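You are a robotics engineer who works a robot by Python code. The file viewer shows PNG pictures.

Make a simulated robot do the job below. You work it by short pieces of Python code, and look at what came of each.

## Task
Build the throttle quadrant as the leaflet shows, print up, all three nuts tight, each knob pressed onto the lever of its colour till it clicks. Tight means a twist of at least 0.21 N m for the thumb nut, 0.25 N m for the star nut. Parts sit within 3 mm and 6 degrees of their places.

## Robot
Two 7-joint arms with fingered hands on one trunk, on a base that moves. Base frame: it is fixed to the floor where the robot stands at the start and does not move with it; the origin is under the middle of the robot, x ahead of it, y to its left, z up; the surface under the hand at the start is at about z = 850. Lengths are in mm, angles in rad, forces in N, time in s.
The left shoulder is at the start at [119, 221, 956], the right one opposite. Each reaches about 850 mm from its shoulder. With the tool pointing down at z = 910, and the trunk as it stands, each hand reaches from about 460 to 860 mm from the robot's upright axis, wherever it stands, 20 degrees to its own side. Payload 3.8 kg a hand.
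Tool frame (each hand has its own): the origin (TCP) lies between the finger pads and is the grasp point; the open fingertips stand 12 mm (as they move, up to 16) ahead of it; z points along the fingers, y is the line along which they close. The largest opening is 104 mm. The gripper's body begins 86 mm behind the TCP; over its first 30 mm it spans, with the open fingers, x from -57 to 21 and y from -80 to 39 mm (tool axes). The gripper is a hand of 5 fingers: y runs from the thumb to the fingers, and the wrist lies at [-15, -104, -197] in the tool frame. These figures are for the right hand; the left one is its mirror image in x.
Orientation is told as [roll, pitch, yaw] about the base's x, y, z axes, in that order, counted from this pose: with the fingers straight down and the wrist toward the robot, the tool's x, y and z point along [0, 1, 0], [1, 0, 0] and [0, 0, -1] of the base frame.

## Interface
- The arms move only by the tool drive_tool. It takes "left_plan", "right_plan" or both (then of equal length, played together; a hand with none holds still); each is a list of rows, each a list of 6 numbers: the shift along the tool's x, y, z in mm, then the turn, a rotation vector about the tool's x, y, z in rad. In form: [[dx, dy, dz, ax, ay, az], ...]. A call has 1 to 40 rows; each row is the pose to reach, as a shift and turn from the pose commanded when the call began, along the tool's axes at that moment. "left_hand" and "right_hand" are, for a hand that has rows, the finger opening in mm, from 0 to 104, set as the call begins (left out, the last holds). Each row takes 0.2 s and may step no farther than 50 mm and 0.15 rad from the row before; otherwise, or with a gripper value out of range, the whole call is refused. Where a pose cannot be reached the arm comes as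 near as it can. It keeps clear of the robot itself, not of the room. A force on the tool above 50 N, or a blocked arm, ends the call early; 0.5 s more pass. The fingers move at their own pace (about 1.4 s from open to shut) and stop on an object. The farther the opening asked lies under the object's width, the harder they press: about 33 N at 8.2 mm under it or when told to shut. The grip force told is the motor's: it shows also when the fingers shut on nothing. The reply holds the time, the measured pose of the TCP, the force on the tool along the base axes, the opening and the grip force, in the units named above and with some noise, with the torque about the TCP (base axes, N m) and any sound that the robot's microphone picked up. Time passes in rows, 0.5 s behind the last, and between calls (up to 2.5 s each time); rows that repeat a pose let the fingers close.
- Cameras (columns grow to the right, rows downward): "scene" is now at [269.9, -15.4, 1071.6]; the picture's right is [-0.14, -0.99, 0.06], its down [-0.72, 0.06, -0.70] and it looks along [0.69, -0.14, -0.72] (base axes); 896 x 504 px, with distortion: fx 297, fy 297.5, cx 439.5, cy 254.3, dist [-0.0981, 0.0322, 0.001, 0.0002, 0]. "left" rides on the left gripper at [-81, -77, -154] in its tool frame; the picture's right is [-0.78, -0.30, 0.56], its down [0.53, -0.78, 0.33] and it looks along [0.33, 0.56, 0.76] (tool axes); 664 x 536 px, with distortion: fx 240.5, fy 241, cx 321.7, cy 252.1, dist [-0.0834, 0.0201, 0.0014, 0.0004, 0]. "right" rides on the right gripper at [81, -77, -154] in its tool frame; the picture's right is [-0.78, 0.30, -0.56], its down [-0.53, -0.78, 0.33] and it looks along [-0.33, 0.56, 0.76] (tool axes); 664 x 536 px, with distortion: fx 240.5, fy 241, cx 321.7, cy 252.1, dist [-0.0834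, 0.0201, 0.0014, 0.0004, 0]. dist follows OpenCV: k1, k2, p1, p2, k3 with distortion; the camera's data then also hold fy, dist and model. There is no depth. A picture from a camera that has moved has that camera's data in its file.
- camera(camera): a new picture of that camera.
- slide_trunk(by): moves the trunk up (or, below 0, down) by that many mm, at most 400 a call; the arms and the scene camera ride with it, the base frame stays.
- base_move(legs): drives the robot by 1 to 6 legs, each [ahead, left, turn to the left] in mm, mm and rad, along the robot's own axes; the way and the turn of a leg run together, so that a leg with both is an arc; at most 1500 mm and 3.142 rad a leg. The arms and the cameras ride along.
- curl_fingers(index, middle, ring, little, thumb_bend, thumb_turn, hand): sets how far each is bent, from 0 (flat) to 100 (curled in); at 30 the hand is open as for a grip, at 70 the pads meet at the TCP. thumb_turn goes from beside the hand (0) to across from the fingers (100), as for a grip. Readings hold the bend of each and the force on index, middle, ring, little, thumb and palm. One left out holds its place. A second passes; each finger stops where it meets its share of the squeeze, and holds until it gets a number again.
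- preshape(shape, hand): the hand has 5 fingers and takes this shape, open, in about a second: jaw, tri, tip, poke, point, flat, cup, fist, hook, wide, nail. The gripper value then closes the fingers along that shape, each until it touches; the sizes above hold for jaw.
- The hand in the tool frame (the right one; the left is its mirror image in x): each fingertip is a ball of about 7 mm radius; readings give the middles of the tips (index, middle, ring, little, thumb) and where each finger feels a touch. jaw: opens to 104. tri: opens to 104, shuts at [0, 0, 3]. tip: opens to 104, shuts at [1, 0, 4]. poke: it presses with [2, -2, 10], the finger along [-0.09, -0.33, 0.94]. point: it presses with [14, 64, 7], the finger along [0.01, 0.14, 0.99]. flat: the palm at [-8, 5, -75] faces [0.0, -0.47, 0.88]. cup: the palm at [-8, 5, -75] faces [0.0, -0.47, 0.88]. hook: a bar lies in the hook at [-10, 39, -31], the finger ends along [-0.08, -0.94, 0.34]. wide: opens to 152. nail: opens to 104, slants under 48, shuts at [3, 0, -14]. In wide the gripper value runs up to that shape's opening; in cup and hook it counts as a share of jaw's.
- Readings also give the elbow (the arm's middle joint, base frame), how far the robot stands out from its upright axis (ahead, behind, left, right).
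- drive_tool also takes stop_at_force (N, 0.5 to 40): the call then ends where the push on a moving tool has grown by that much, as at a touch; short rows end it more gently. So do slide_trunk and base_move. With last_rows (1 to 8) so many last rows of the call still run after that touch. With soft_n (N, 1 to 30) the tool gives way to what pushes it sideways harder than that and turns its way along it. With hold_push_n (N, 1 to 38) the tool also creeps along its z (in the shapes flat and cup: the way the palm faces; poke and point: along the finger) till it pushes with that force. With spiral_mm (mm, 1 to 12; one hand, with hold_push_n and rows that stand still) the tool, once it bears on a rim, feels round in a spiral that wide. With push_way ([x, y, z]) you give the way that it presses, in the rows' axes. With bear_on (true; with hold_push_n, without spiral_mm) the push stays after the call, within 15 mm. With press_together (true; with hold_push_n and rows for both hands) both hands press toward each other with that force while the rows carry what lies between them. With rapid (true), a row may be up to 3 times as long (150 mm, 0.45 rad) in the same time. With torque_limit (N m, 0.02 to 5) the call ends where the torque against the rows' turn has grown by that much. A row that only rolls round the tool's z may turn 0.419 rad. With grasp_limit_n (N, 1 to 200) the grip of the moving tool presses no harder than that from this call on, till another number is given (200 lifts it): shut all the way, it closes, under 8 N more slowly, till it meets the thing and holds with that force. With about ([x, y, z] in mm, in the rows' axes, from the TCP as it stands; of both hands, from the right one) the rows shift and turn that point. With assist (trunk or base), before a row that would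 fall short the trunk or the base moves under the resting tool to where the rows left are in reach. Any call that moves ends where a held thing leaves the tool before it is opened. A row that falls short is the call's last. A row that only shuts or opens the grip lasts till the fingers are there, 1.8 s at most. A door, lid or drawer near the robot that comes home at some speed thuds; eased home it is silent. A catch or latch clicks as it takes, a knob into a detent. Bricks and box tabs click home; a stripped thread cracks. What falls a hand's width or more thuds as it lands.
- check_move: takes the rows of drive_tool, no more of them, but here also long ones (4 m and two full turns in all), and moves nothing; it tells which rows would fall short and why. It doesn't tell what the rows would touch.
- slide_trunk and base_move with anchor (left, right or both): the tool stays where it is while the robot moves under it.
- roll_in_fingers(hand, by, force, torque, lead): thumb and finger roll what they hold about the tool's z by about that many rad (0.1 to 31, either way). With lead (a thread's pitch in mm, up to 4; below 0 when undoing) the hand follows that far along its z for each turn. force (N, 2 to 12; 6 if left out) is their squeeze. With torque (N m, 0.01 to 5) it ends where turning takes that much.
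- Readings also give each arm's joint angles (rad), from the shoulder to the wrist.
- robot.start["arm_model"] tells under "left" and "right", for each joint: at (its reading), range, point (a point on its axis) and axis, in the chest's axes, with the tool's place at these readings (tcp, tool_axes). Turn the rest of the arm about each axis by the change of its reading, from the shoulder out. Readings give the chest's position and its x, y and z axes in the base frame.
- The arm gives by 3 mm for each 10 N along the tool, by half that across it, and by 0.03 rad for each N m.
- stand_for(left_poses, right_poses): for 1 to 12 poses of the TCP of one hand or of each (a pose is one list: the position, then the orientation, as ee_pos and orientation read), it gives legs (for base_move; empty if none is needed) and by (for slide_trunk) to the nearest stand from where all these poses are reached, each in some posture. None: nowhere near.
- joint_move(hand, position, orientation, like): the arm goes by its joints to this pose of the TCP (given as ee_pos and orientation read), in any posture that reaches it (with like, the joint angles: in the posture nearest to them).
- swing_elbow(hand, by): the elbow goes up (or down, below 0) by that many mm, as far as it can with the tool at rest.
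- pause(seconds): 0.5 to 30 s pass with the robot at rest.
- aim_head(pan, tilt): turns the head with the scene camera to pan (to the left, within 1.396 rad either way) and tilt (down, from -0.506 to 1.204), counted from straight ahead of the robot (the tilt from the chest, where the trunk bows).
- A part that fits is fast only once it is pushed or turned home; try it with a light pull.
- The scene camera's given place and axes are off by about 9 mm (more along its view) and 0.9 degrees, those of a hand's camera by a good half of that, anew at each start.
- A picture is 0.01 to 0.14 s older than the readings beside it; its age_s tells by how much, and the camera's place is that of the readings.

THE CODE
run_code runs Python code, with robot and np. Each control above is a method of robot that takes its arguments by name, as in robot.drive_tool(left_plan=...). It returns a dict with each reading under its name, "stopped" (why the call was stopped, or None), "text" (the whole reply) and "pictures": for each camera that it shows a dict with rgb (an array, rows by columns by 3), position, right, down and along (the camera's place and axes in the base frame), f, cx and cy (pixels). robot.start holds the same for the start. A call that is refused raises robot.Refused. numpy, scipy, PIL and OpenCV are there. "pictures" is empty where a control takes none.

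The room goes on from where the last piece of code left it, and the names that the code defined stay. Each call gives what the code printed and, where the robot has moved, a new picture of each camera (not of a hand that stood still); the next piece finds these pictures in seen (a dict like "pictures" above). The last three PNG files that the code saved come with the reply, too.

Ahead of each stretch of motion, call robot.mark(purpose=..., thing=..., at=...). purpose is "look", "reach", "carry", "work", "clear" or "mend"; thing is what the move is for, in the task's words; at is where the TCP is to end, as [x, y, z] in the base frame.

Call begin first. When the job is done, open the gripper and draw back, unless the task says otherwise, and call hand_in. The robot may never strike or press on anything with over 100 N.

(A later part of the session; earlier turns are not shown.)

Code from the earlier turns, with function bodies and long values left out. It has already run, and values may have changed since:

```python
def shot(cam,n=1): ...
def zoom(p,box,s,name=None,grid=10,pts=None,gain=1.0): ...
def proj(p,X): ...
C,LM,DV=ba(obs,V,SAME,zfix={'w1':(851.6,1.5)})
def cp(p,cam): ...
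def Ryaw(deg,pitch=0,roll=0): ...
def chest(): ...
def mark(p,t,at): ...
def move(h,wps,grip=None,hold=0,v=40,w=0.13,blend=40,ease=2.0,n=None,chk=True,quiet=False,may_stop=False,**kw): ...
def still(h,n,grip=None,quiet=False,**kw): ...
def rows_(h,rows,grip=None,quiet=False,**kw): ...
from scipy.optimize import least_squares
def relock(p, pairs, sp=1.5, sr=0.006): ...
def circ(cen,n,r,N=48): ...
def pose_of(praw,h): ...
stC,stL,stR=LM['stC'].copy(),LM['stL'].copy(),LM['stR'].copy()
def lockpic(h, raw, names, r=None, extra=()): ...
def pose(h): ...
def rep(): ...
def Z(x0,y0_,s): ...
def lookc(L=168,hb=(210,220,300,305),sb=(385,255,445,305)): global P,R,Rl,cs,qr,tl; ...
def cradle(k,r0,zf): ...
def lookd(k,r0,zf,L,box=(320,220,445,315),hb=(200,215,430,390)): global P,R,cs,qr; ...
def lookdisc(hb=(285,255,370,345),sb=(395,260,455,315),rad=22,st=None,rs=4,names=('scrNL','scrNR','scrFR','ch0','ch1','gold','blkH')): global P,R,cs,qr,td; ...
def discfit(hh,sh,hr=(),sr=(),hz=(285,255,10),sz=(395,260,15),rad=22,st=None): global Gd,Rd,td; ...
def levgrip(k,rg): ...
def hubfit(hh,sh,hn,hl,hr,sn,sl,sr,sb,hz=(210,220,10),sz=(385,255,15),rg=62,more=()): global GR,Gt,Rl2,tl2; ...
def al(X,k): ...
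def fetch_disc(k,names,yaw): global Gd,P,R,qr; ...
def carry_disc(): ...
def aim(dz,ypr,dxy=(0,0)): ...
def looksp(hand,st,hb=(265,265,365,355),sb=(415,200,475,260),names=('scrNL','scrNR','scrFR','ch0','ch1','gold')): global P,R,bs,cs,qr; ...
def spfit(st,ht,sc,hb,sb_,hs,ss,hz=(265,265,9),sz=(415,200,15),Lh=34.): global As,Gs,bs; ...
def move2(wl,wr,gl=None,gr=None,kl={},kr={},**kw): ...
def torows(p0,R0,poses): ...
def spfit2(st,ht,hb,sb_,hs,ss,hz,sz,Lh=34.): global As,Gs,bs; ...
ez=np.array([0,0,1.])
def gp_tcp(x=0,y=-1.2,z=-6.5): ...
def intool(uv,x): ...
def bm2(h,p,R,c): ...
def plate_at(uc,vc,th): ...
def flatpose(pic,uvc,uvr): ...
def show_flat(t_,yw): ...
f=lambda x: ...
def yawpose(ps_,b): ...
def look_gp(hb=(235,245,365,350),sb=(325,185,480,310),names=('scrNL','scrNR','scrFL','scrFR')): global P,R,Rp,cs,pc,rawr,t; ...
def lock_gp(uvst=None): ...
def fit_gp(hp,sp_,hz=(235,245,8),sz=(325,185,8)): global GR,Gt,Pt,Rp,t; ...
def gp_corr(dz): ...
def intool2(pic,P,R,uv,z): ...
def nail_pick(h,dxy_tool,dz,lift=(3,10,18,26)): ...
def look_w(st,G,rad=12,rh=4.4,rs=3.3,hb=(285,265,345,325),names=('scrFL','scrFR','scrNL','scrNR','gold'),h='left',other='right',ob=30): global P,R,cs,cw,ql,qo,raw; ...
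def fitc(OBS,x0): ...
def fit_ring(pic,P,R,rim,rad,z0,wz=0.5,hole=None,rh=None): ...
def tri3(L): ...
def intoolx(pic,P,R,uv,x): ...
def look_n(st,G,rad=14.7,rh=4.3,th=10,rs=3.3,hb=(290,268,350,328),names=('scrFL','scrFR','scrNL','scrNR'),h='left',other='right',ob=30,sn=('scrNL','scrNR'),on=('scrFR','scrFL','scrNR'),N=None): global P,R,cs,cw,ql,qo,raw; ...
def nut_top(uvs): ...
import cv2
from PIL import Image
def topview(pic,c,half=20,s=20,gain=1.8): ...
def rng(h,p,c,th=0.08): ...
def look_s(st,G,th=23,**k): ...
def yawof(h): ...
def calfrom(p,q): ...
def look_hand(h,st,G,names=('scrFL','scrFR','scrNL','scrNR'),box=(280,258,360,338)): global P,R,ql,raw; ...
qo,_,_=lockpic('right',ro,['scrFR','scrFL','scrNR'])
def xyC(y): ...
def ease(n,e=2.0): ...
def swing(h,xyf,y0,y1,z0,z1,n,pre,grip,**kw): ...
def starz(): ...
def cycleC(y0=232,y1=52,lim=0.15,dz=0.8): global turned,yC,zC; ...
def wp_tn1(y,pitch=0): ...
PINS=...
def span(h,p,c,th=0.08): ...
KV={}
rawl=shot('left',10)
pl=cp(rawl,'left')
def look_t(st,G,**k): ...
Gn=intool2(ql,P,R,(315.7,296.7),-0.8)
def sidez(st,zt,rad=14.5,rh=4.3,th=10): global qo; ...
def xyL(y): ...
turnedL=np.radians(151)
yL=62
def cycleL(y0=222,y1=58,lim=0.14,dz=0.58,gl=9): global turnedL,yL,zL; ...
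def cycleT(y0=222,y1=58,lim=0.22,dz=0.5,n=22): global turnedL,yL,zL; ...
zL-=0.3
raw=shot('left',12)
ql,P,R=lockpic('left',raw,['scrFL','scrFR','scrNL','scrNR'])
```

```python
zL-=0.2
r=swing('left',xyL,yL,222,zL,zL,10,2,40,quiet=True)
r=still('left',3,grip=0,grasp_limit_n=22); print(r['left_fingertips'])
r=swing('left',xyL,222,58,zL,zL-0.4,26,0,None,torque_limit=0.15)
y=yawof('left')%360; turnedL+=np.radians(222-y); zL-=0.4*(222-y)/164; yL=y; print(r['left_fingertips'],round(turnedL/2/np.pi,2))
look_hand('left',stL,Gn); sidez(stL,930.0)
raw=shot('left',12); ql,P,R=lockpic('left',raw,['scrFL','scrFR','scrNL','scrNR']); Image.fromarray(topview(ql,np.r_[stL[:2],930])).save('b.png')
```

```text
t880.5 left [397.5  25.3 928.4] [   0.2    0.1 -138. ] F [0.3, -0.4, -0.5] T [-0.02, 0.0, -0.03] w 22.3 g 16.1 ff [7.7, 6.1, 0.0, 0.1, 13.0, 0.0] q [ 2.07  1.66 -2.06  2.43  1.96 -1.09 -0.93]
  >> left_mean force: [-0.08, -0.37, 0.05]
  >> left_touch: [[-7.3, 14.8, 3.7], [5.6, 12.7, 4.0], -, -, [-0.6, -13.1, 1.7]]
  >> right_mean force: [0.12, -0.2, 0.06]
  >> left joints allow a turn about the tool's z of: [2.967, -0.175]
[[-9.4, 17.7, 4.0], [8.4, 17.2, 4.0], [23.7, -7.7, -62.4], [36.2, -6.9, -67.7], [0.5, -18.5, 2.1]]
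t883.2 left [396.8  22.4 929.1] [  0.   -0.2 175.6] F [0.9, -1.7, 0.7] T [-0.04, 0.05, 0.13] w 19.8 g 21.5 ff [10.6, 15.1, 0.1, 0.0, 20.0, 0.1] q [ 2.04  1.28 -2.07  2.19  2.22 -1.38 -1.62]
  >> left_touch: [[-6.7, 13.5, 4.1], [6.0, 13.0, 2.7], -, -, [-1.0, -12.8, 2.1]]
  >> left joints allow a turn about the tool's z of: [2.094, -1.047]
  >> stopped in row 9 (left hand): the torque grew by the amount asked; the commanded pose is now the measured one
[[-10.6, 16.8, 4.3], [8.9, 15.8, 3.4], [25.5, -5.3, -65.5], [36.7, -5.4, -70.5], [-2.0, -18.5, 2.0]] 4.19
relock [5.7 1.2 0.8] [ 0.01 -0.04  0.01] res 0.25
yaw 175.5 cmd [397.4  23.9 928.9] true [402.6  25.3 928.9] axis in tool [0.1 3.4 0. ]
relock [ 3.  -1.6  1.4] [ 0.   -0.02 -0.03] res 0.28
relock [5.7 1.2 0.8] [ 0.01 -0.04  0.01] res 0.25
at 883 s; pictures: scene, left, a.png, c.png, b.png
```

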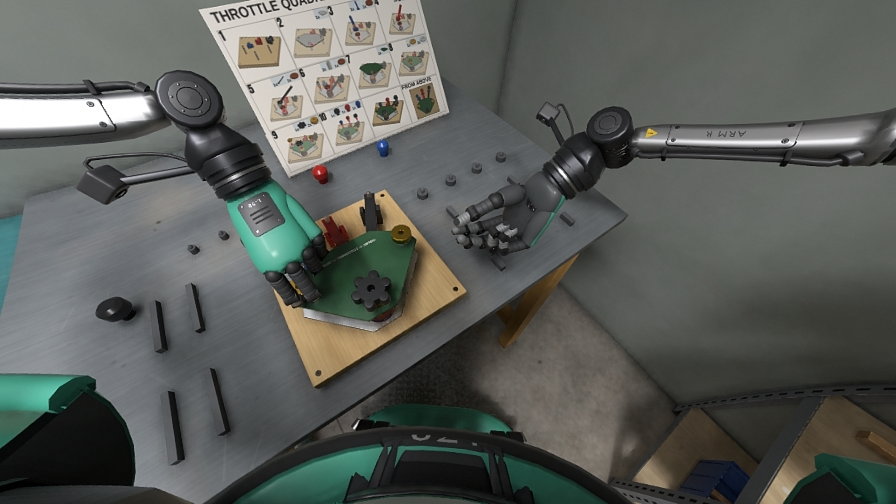

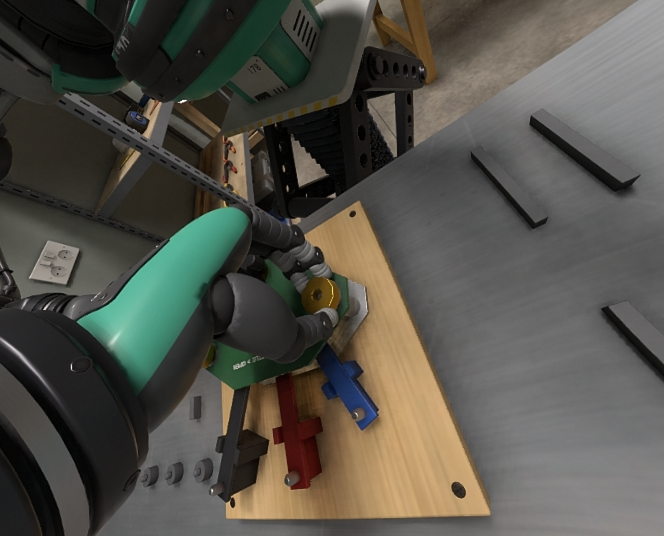

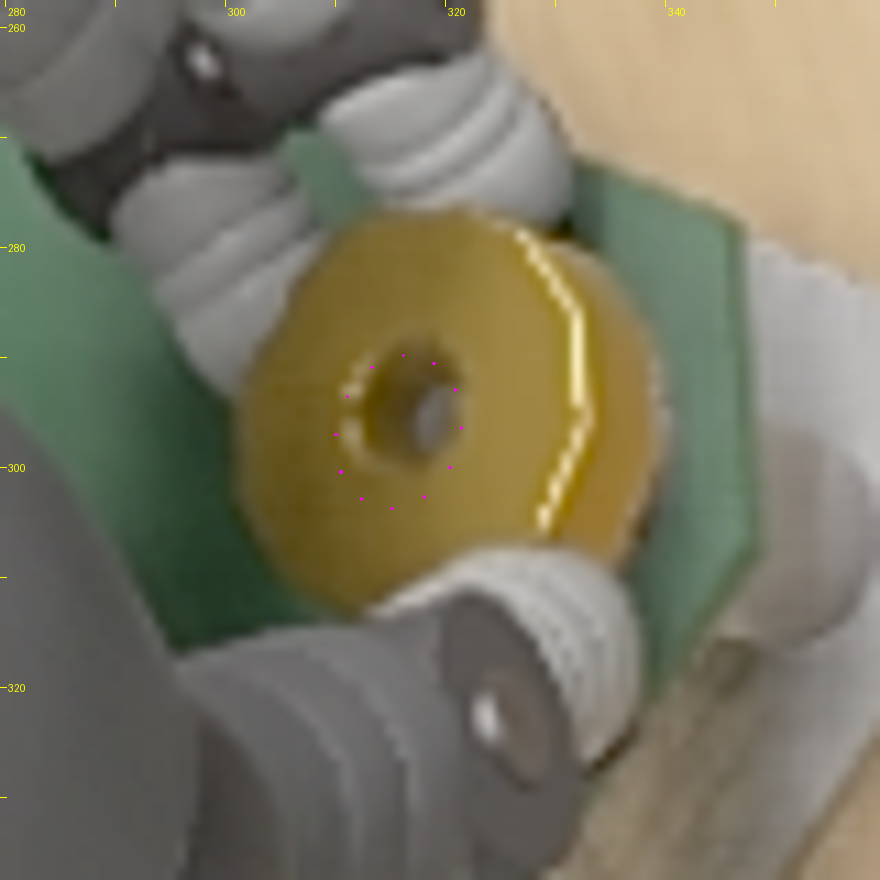

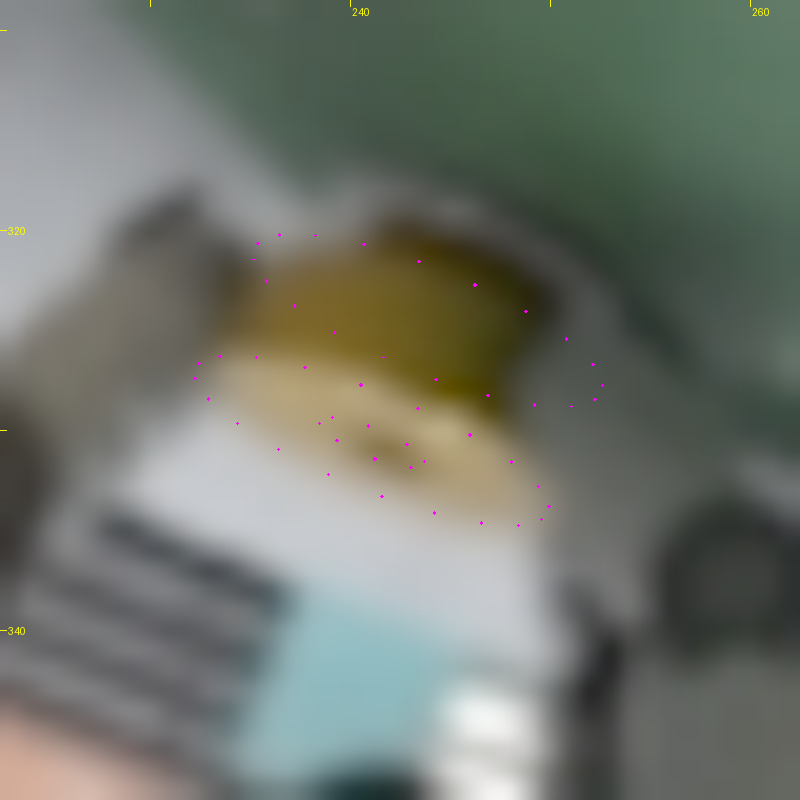

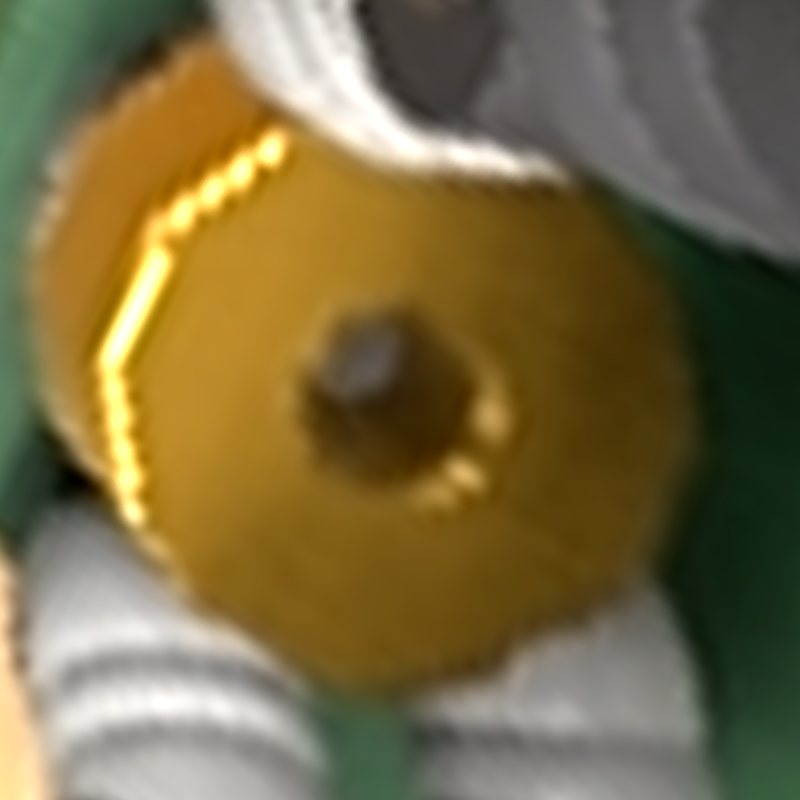

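```python
KV['L7']=ql
p,R_=pose('left'); y=yawof('left')%360
poses=[(p,R_)]*2+[(np.r_[p[:2]+(xyL(y-2.5*i)-xyL(y))+np.array([0,-0.4]),p[2]-0.01*i],Ryaw(y-2.5*i)) for i in range(1,25)]
r=rows_('left',torows(p,R_,poses),grip=0,grasp_limit_n=200,torque_limit=0.21)
print(r['left_fingertips'])
raw=shot('left',12); ql,P,R=lockpic('left',raw,['scrFL','scrFR','scrNL','scrNR']); Image.fromarray(topview(ql,np.r_[stL[:2],930])).save('b.png')
```

```text
t888.1 left [396.7  21.9 928.9] [  0.   -0.3 153.8] F [-1.5, 0.3, 1.5] T [0.0, 0.04, 0.32] w 18.7 g 32.8 ff [20.3, 29.2, 0.0, 0.1, 31.7, 0.0] q [ 2.01  1.12 -2.04  2.13  2.22 -1.52 -1.88]
  >> left_touch: [[-6.0, 15.9, 3.8], [5.4, 13.4, 2.8], -, -, [-1.0, -12.7, 1.3]]
  >> left joints allow a turn about the tool's z of: [1.745, -1.396]
  >> stopped in row 12 (left hand): the torque grew by the amount asked; the commanded pose is now the measured one
[[-8.0, 18.4, 4.4], [8.7, 16.2, 3.9], [25.5, -5.3, -65.5], [36.7, -5.4, -70.5], [-1.0, -17.1, 2.4]]
relock [7.2 0.9 1.2] [ 0.   -0.05  0.01] res 0.37
at 888 s; pictures: scene, left, b.png
```

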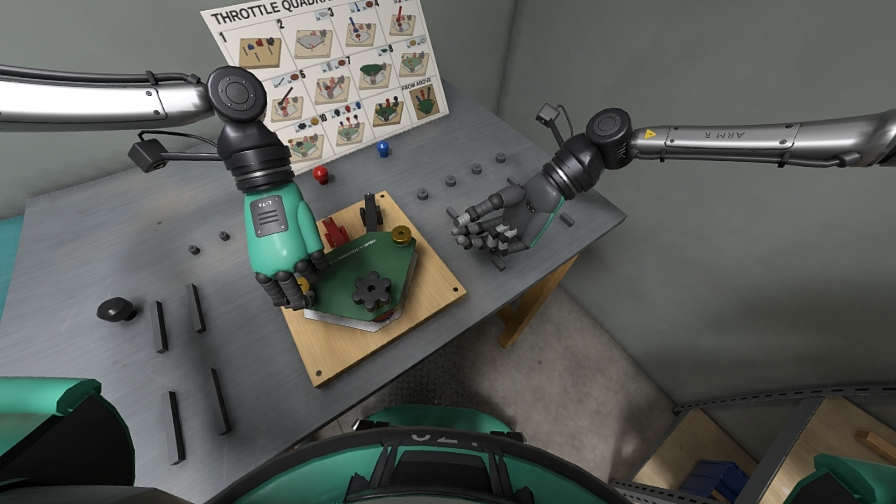

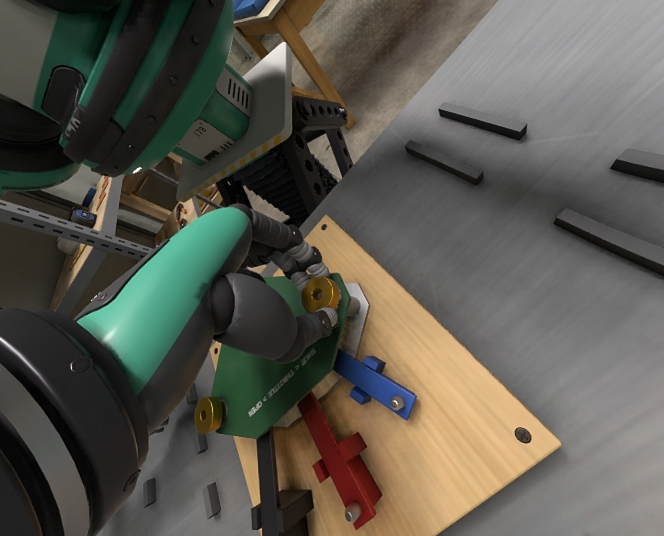

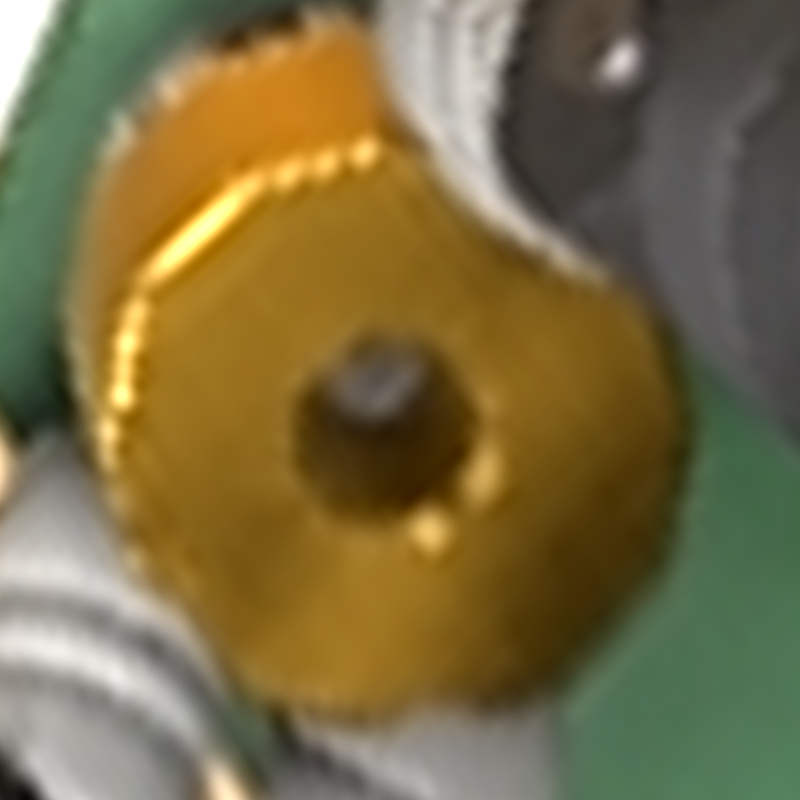

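```python
KV['L8']=ql
def crop(pic,X,half,s,gain=1.6,pts=None):
    c_=proj(pic,X)[0].round().astype(int); return zoom(pic,(c_[0]-half,c_[1]-half,c_[0]+half,c_[1]+half),s,None,gain=gain,pts=None if pts is None else proj(pic,pts))
def sheet(ims,name,cols):
    w,h=ims[0].size; S=Image.new('RGB',(w*cols,h*((len(ims)+cols-1)//cols)))
    for i,im in enumerate(ims): S.paste(im,(w*(i%cols),h*(i//cols)))
    S.save(name)
PT={'blu':np.r_[PINS['blu'],895],'red':np.r_[PINS['red'],905],'blk':np.r_[PINS['blk'],915]}
sheet([crop(KV[v],PT[k],16,12,pts=circ(PT[k],ez,3,8)) for k in('blu','red') for v in('L5','L7','L8')],'a.png',3)
sheet([crop(KV['L3'],LM['bluK'],40,6),crop(KV['L4'],LM['bluK'],40,6),crop(KV['L1'],LM['redK'],30,8),crop(KV['L6'],LM['blkK'],24,10,gain=2.2)],'b.png',2)
sheet([crop(KV['S1'],LM[k],22,10,gain=2) for k in('bluK','redK','blkK')]+[crop(KV['S1'],PT[k],22,10,gain=1.6,pts=circ(PT[k],ez,3,8)) for k in PT],'c.png',3)
```

```text
at 888 s; pictures: a.png, b.png, c.png
```

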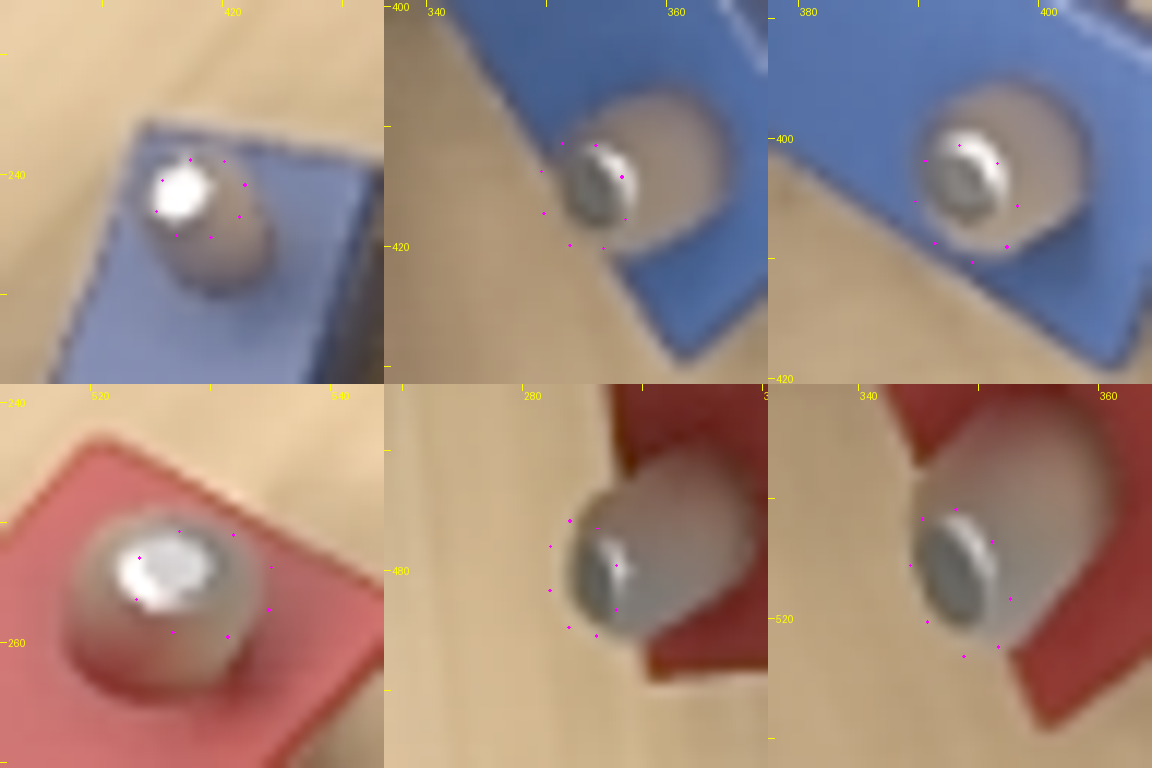

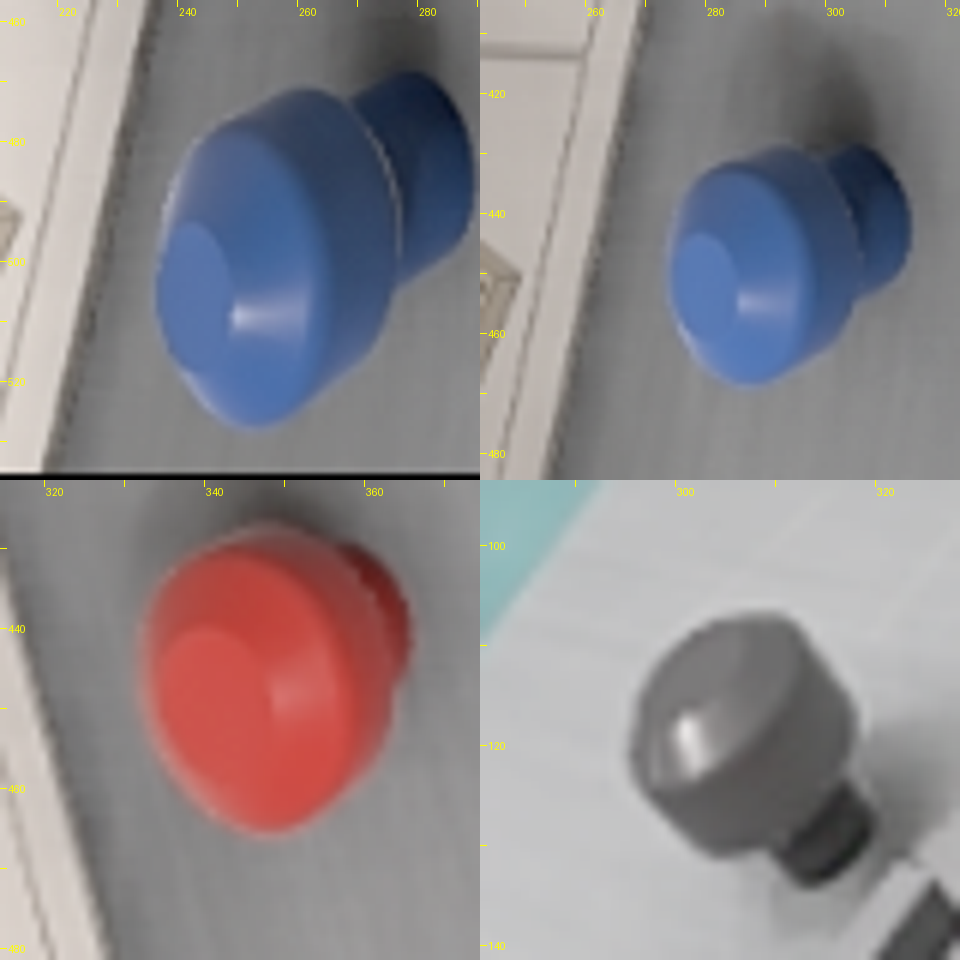

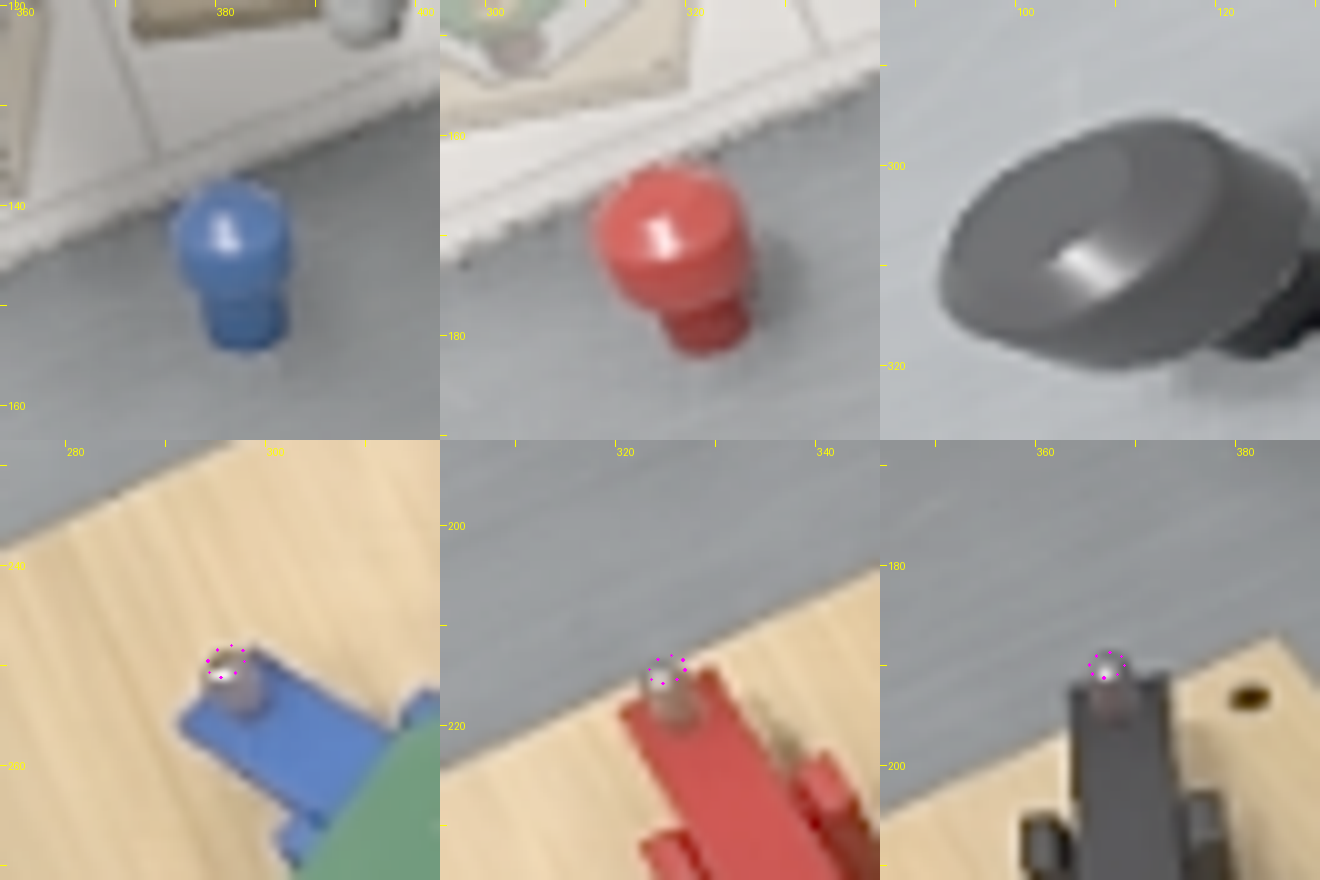

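```python
def tri4(L,x0):
    s=least_squares(lambda x:np.concatenate([(proj(p_,x)[0]-np.array(uv)) for p_,uv in L]),x0); return s.x,s.fun.round(2)
PO={'blu':{'L5':(416.8,240.8),'L7':(354.2,415.3),'L8':(393.5,403.7),'S1':(295.9,249.8)},
    'red':{'L5':(526.8,253.4),'L7':(285.9,481),'L8':(347.8,516.3),'S1':(324.9,214.8)}}
for k in PO:
    PT[k],res=tri4([(KV[v],uv) for v,uv in PO[k].items()],PT[k]); print(k,PT[k].round(2),res)
# lock L1 on the far right screw and the red pin
KV['L1']=relock(cp(KV['L1raw'],'left'),[(LM['scrFR'],(427.0,320.0)),(PT['red'],(545.5,463.5))],sp=1.1,sr=0.0008)
sheet([crop(KV[v],PT['blk'],16,12,pts=circ(PT['blk'],ez,2.3,8)) for v in('L7','L1')]+[crop(KV['L1'],LM['scrFR'],16,12,pts=[LM['scrFR']]),crop(KV['L1'],PT['red'],16,12,pts=circ(PT['red'],ez,2.3,8))]+[crop(qo,PT[k],16,12,pts=circ(PT[k],ez,2.3,8)) for k in('blk','red')],'a.png',3)
def knobpts(c,z0,rn,hn,rh,hb,rt,ht,n=20,ax=ez):
    c=np.r_[c[:2],z0]
    return np.concatenate([circ(c+ax*h,ax,r_,n) for r_,h in((rn,0),(rh,hn),(rh,hb),(rt,ht))])
KB={'blu':dict(rn=9,hn=15,rh=13,hb=26,rt=6.5,ht=31),'red':dict(rn=9,hn=15,rh=16,hb=28,rt=8,ht=34),'blk':dict(rn=9,hn=15,rh=20,hb=31,rt=10,ht=38)}
KC={}
for k,(L) in {'blu':[(KV['L4'],(279.6,450.3)),(KV['L3'],(242.6,506)),(KV['S1'],(381.2,140.4))],'red':[(KV['L1'],(341.3,448.5)),(KV['S1'],(317.5,166))]}.items():
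    X_,res=tri4(L,LM[k+'K']); print(k,X_.round(1),res); KC[k]=X_
```

```text
blu [479.68  -1.37 895.92] [-0.25  0.55 -0.61 -0.26  0.74  0.39 -0.54  0.04]
red [500.21 -70.85 906.4 ] [ 0.18  0.2  -0.75 -0.41  0.8  -0.07 -0.63 -0.36]
relock [2.4 3.4 3.2] [ 0.02 -0.02 -0.  ] res 0.43
blu [ 622.7 -277.2  882. ] [-0.76  0.14  0.72  0.    0.04 -0.56]
red [ 647.  -132.9  881.7] [ 0.08 -0.31 -0.73 -0.05]
at 888 s; pictures: a.png
```

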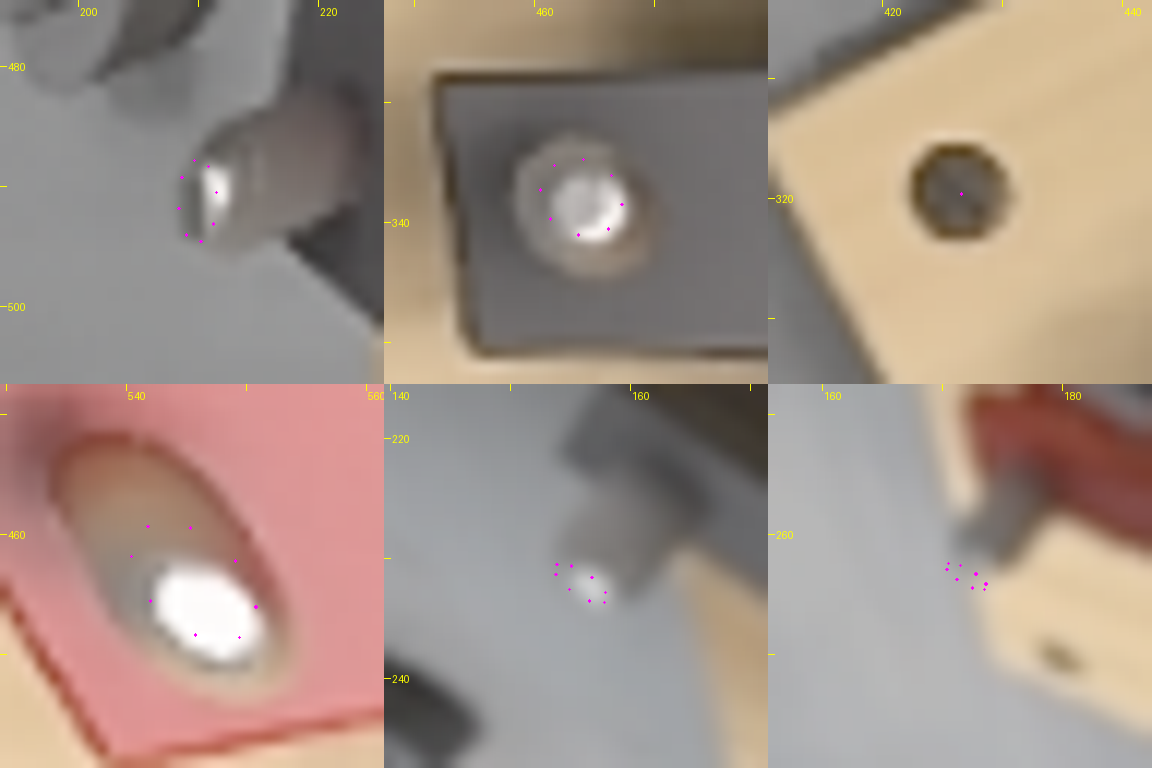

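```python
KV['R1']=qo
KV['L1']=relock(cp(KV['L1raw'],'left'),[(LM['scrFR'],(426.4,319.6)),(PT['red'],(546.7,466.3))],sp=1.1,sr=0.0008)
PT['blk'],res=tri4([(KV['L7'],(210.2,491)),(KV['L1'],(464.3,338.6)),(KV['R1'],(156.8,232.3)),(KV['S1'],(367.1,190))],PT['blk']); print(PT['blk'].round(2),res)
for k in PT: d=PT[k][:2]-stC[:2]; print(k,PT[k].round(1),np.linalg.norm(d).round(1),np.degrees(np.arctan2(d[1],d[0])).round(2))
X_,res=tri4([(KV['L1'],(341.3,448.5)),(KV['S1'],(317.5,166))],LM['redK']); KC['red']=X_; print(X_,res)
X_,res=tri4([(KV['L6'],(301.8,114.8)),(KV['S1'],(102.8,302.5))],LM['blkK']); KC['blk']=X_; print(X_,res)
KB={'blu':dict(rn=9,hn=15,rh=13,hb=27,rt=6.5,ht=32),'red':dict(rn=9,hn=15,rh=16,hb=28,rt=8,ht=33),'blk':dict(rn=9,hn=15,rh=19,hb=31,rt=10,ht=36)}
kp=lambda k:knobpts(KC[k],850,**KB[k])
sheet([crop(KV['L3'],LM['bluK'],40,6,pts=kp('blu')),crop(KV['S1'],LM['bluK'],20,12,pts=kp('blu')),crop(KV['L1'],LM['redK'],30,8,pts=kp('red')),crop(KV['S1'],LM['redK'],20,12,pts=kp('red')),crop(KV['L6'],LM['blkK'],24,10,gain=2.2,pts=kp('blk')),crop(KV['S1'],LM['blkK'],30,8,gain=2.2,pts=kp('blk'))],'b.png',2)
```

```text
relock [2.2 3.  0.8] [ 0.02 -0.02  0.01] res 0.24
[ 487.73 -150.77  914.84] [ 0.11 -0.22  0.06 -0.04 -0.53 -0.03  0.05  0.22]
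blu [479.7  -1.4 895.9] 160.0 14.77
red [500.2 -70.9 906.4] 177.6 -9.3
blk [ 487.7 -150.8  914.8] 195.7 -33.71
[ 644.54 -133.18  882.91] [ 0.02 -0.08 -0.2  -0.01]
[603.16 258.85 888.74] [-0.28 -0.97  0.53  0.74]
at 888 s; pictures: b.png
```

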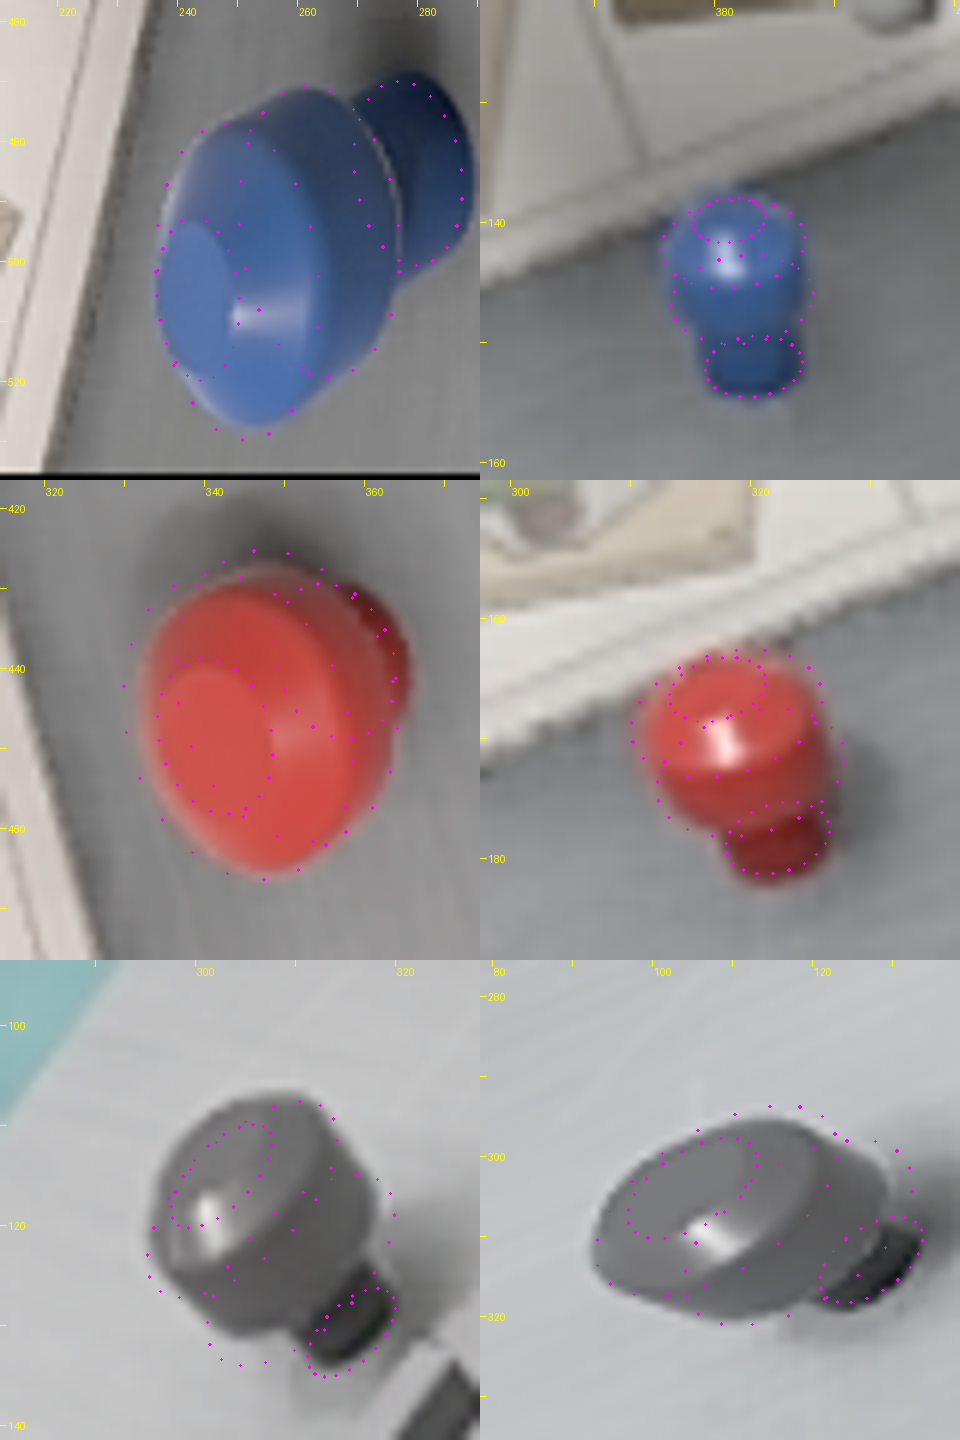

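```python
KB={'blu':dict(rn=9,hn=15,rh=12.5,hb=26,rt=6.5,ht=31),'red':dict(rn=9,hn=15,rh=15,hb=28,rt=7.5,ht=33),'blk':dict(rn=9,hn=16,rh=18,hb=31,rt=9.5,ht=37)}
PT['red'][2]=905.3; PT['blu'][2]=895.4
c=chest()
for k in KB:
    print(k,'knob',{y:bm2('left',np.r_[KC[k][:2],875],Ryaw(y),c) for y in range(-180,-50,15)})
    print(k,'pin ',{y:bm2('left',PT[k]+[0,0,15],Ryaw(y),c) for y in range(-180,-50,15)})
```

```text
blu knob {-180: -1.0, -165: -1.0, -150: -1.0, -135: -1.0, -120: 0.51, -105: 0.84, -90: 1.02, -75: 1.05, -60: 1.05}
blu pin  {-180: 0.54, -165: 0.58, -150: 0.5, -135: 0.41, -120: 0.13, -105: 0.21, -90: 0.11, -75: 0.02, -60: -1.0}
red knob {-180: -1.0, -165: 0.35, -150: 0.53, -135: 0.68, -120: 0.85, -105: 1.0, -90: 1.0, -75: 0.88, -60: 0.79}
red pin  {-180: 0.55, -165: 0.62, -150: 0.73, -135: 0.62, -120: 0.5, -105: 0.4, -90: 0.3, -75: 0.21, -60: 0.15}
blk knob {-180: 0.35, -165: 0.48, -150: 0.53, -135: 0.57, -120: 0.55, -105: 0.47, -90: 0.4, -75: 0.33, -60: 0.27}
blk pin  {-180: 0.52, -165: 0.61, -150: 0.74, -135: 0.79, -120: 0.67, -105: 0.55, -90: 0.46, -75: 0.38, -60: 0.34}
at 888 s; pictures: none, as the robot has not moved
```

```python
p,R_=pose('left'); mark('clear','thumb nut',p+[0,0,35])
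r=still('left',2,grip=40,quiet=True)
k='blu'; mark('reach','blue knob',np.r_[KC[k][:2],874]); Rk=Ryaw(-110)
r=move('left',[(p+[0,0,32],R_),([500,-50,972],Ryaw(-155)),([610,-255,945],Rk),(np.r_[KC[k][:2]-[2,1],902],Rk)],v=45,w=0.145,blend=35,hold=1)
def look_k(k,box=(280,245,370,345)):
    global rawl,pl,P,R
    rawl=shot('left',10); pl=cp(rawl,'left'); P,R=pose_of(rawl,'left')
    zoom(pl,box,10,'a.png',gain=1.7 if k!='blk' else 2.3,pts=proj(pl,knobpts(KC[k],850,**KB[k])))
look_k(k)
```

```text
>> left_mean force: [-0.73, -0.01, 0.52]
  >> right_mean force: [0.03, 0.1, 0.09]
t893.6 left [ 620.9 -278.9  903.1] [  -0.3   -0.1 -110.1] F [0.8, -1.1, -0.6] T [0.03, 0.0, 0.0] w 40.6 g 0.1 ff [0.0, 0.1, 0.0, 0.0, 0.0, 0.0] q [ 1.73  0.48 -1.94  0.82  2.4  -0.93 -1.02]
  >> left joints allow a turn about the tool's z of: [0.175, -0.698]
at 894 s; pictures: scene, left, a.png
```

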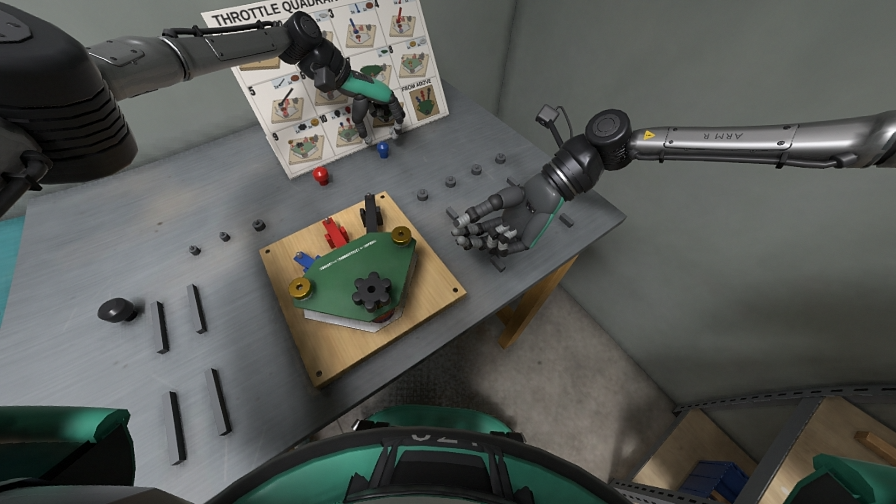

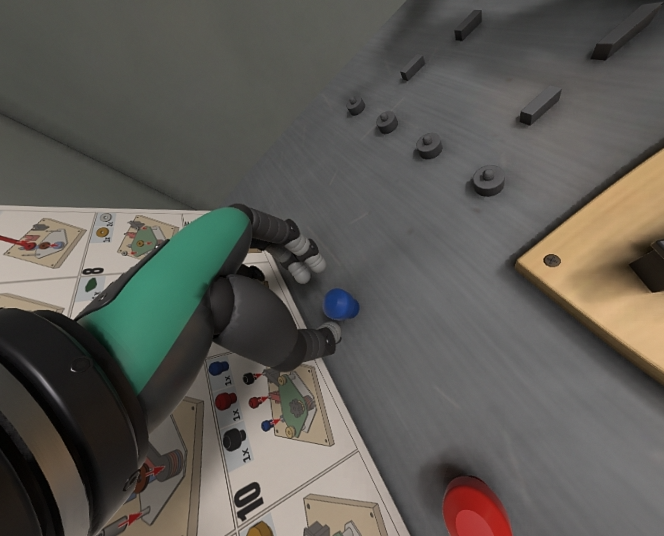

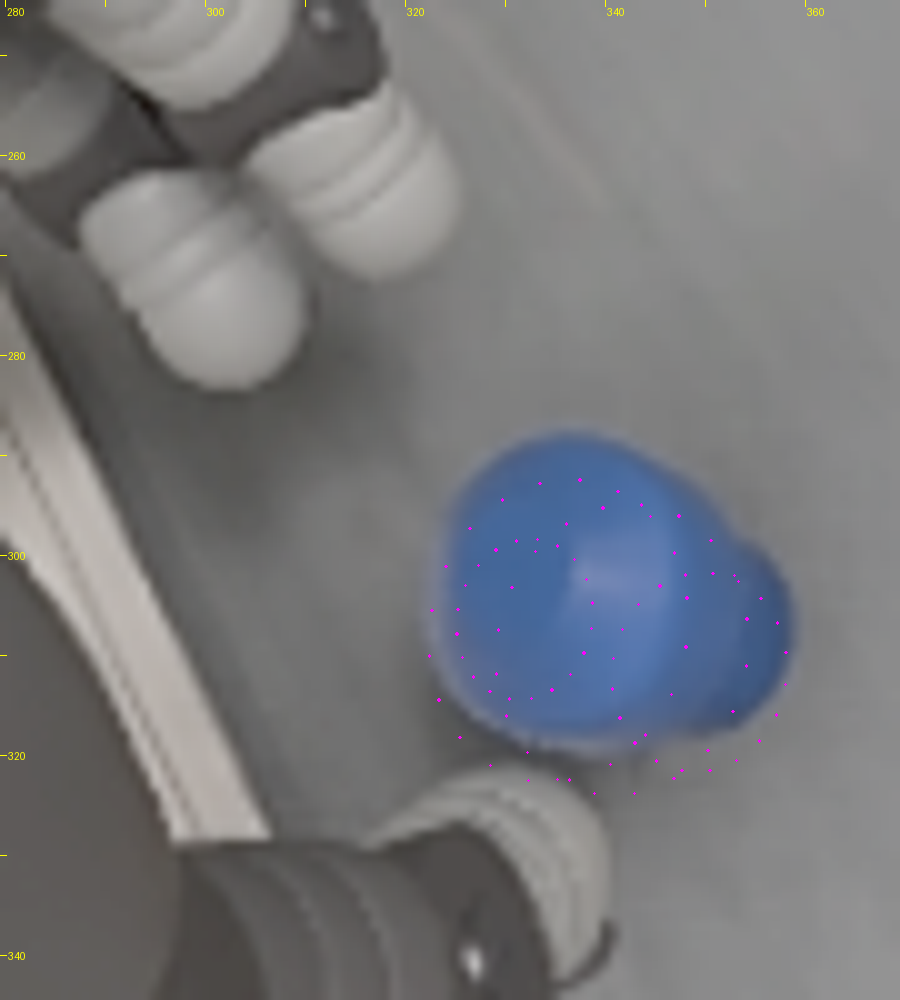

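```python
def outline(pic,k,c,half=40,s=4,th=None):
    x0,y0=int(c[0]-half),int(c[1]-half); im=np.asarray(pic['rgb'])[max(y0,0):y0+2*half,max(x0,0):x0+2*half].astype(np.float32); x0=max(x0,0); y0=max(y0,0)
    im=cv2.resize(im,None,fx=s,fy=s,interpolation=cv2.INTER_CUBIC); r_,g_,b_=im[...,0],im[...,1],im[...,2]; tot=im.sum(2)+30
    v={'blu':(b_-r_)/tot,'red':(r_-g_*.5-b_*.5)/tot}[k]; th=th or {'blu':0.13,'red':0.22}[k]
    m=(v>th).astype(np.uint8); n,lab=cv2.connectedComponents(m); cy,cx=int((c[1]-y0)*s),int((c[0]-x0)*s)
    ids=np.bincount(lab[cy-20:cy+20,cx-20:cx+20].ravel(),minlength=n); ids[0]=0; m=(lab==ids.argmax()).astype(np.uint8)
    C=max(cv2.findContours(m,cv2.RETR_EXTERNAL,cv2.CHAIN_APPROX_NONE)[0],key=len)[:,0].astype(float)
    return ((C+.5)/s-.5+[x0,y0])[::5]
def sil_d(pic,top,ax,kb,pts):
    b=top-ax*kb['ht']; ring=lambda r_,h:proj(pic,circ(b+ax*h,ax,r_,40))
    H=[cv2.convexHull(np.concatenate(x).astype(np.float32)) for x in([ring(kb['rh'],kb['hn']),ring(kb['rh'],kb['hb']),ring(kb['rt'],kb['ht'])],[ring(kb['rn'],0),ring(kb['rn'],kb['hn'])])]
    return np.array([max(cv2.pointPolygonTest(h,(float(x),float(y)),True) for h in H) for x,y in pts])
def fit_on_table(pic,k,pts,free=()):
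    kb=dict(KB[k])
    def f(x):
        for i,n in enumerate(free): kb[n]=x[2+i]
        return np.r_[sil_d(pic,np.r_[x[:2],850+kb['ht']],ez,kb,pts),[(x[2+i]-KB[k][n])*.7 for i,n in enumerate(free)]]
    s=least_squares(f,np.r_[KC[k][:2],[KB[k][n] for n in free]],loss='soft_l1',f_scale=.5,diff_step=None,x_scale=1,jac=lambda x:np.array([(f(x+e*.05)-f(x-e*.05))/.1 for e in np.eye(len(x))]).T)
    f(s.x); print('rms',np.sqrt(np.mean(s.fun**2)).round(2),s.x.round(1)); return s.x[:2],kb
pts=outline(pl,'blu',(338,303)); xy,kb=fit_on_table(pl,'blu',pts,free=('rn','rh','hn','hb'))
zoom(pl,(310,275,370,335),15,'a.png',gain=1.7,pts=np.r_[proj(pl,knobpts(xy,850,**kb))])
print((np.r_[xy,870.5]-P)@R)
```

```text
rms 0.37 [ 619.7 -279.6    9.1   12.4   16.6   26.1]
[-0.41  1.33 30.82]
at 894 s; pictures: a.png
```

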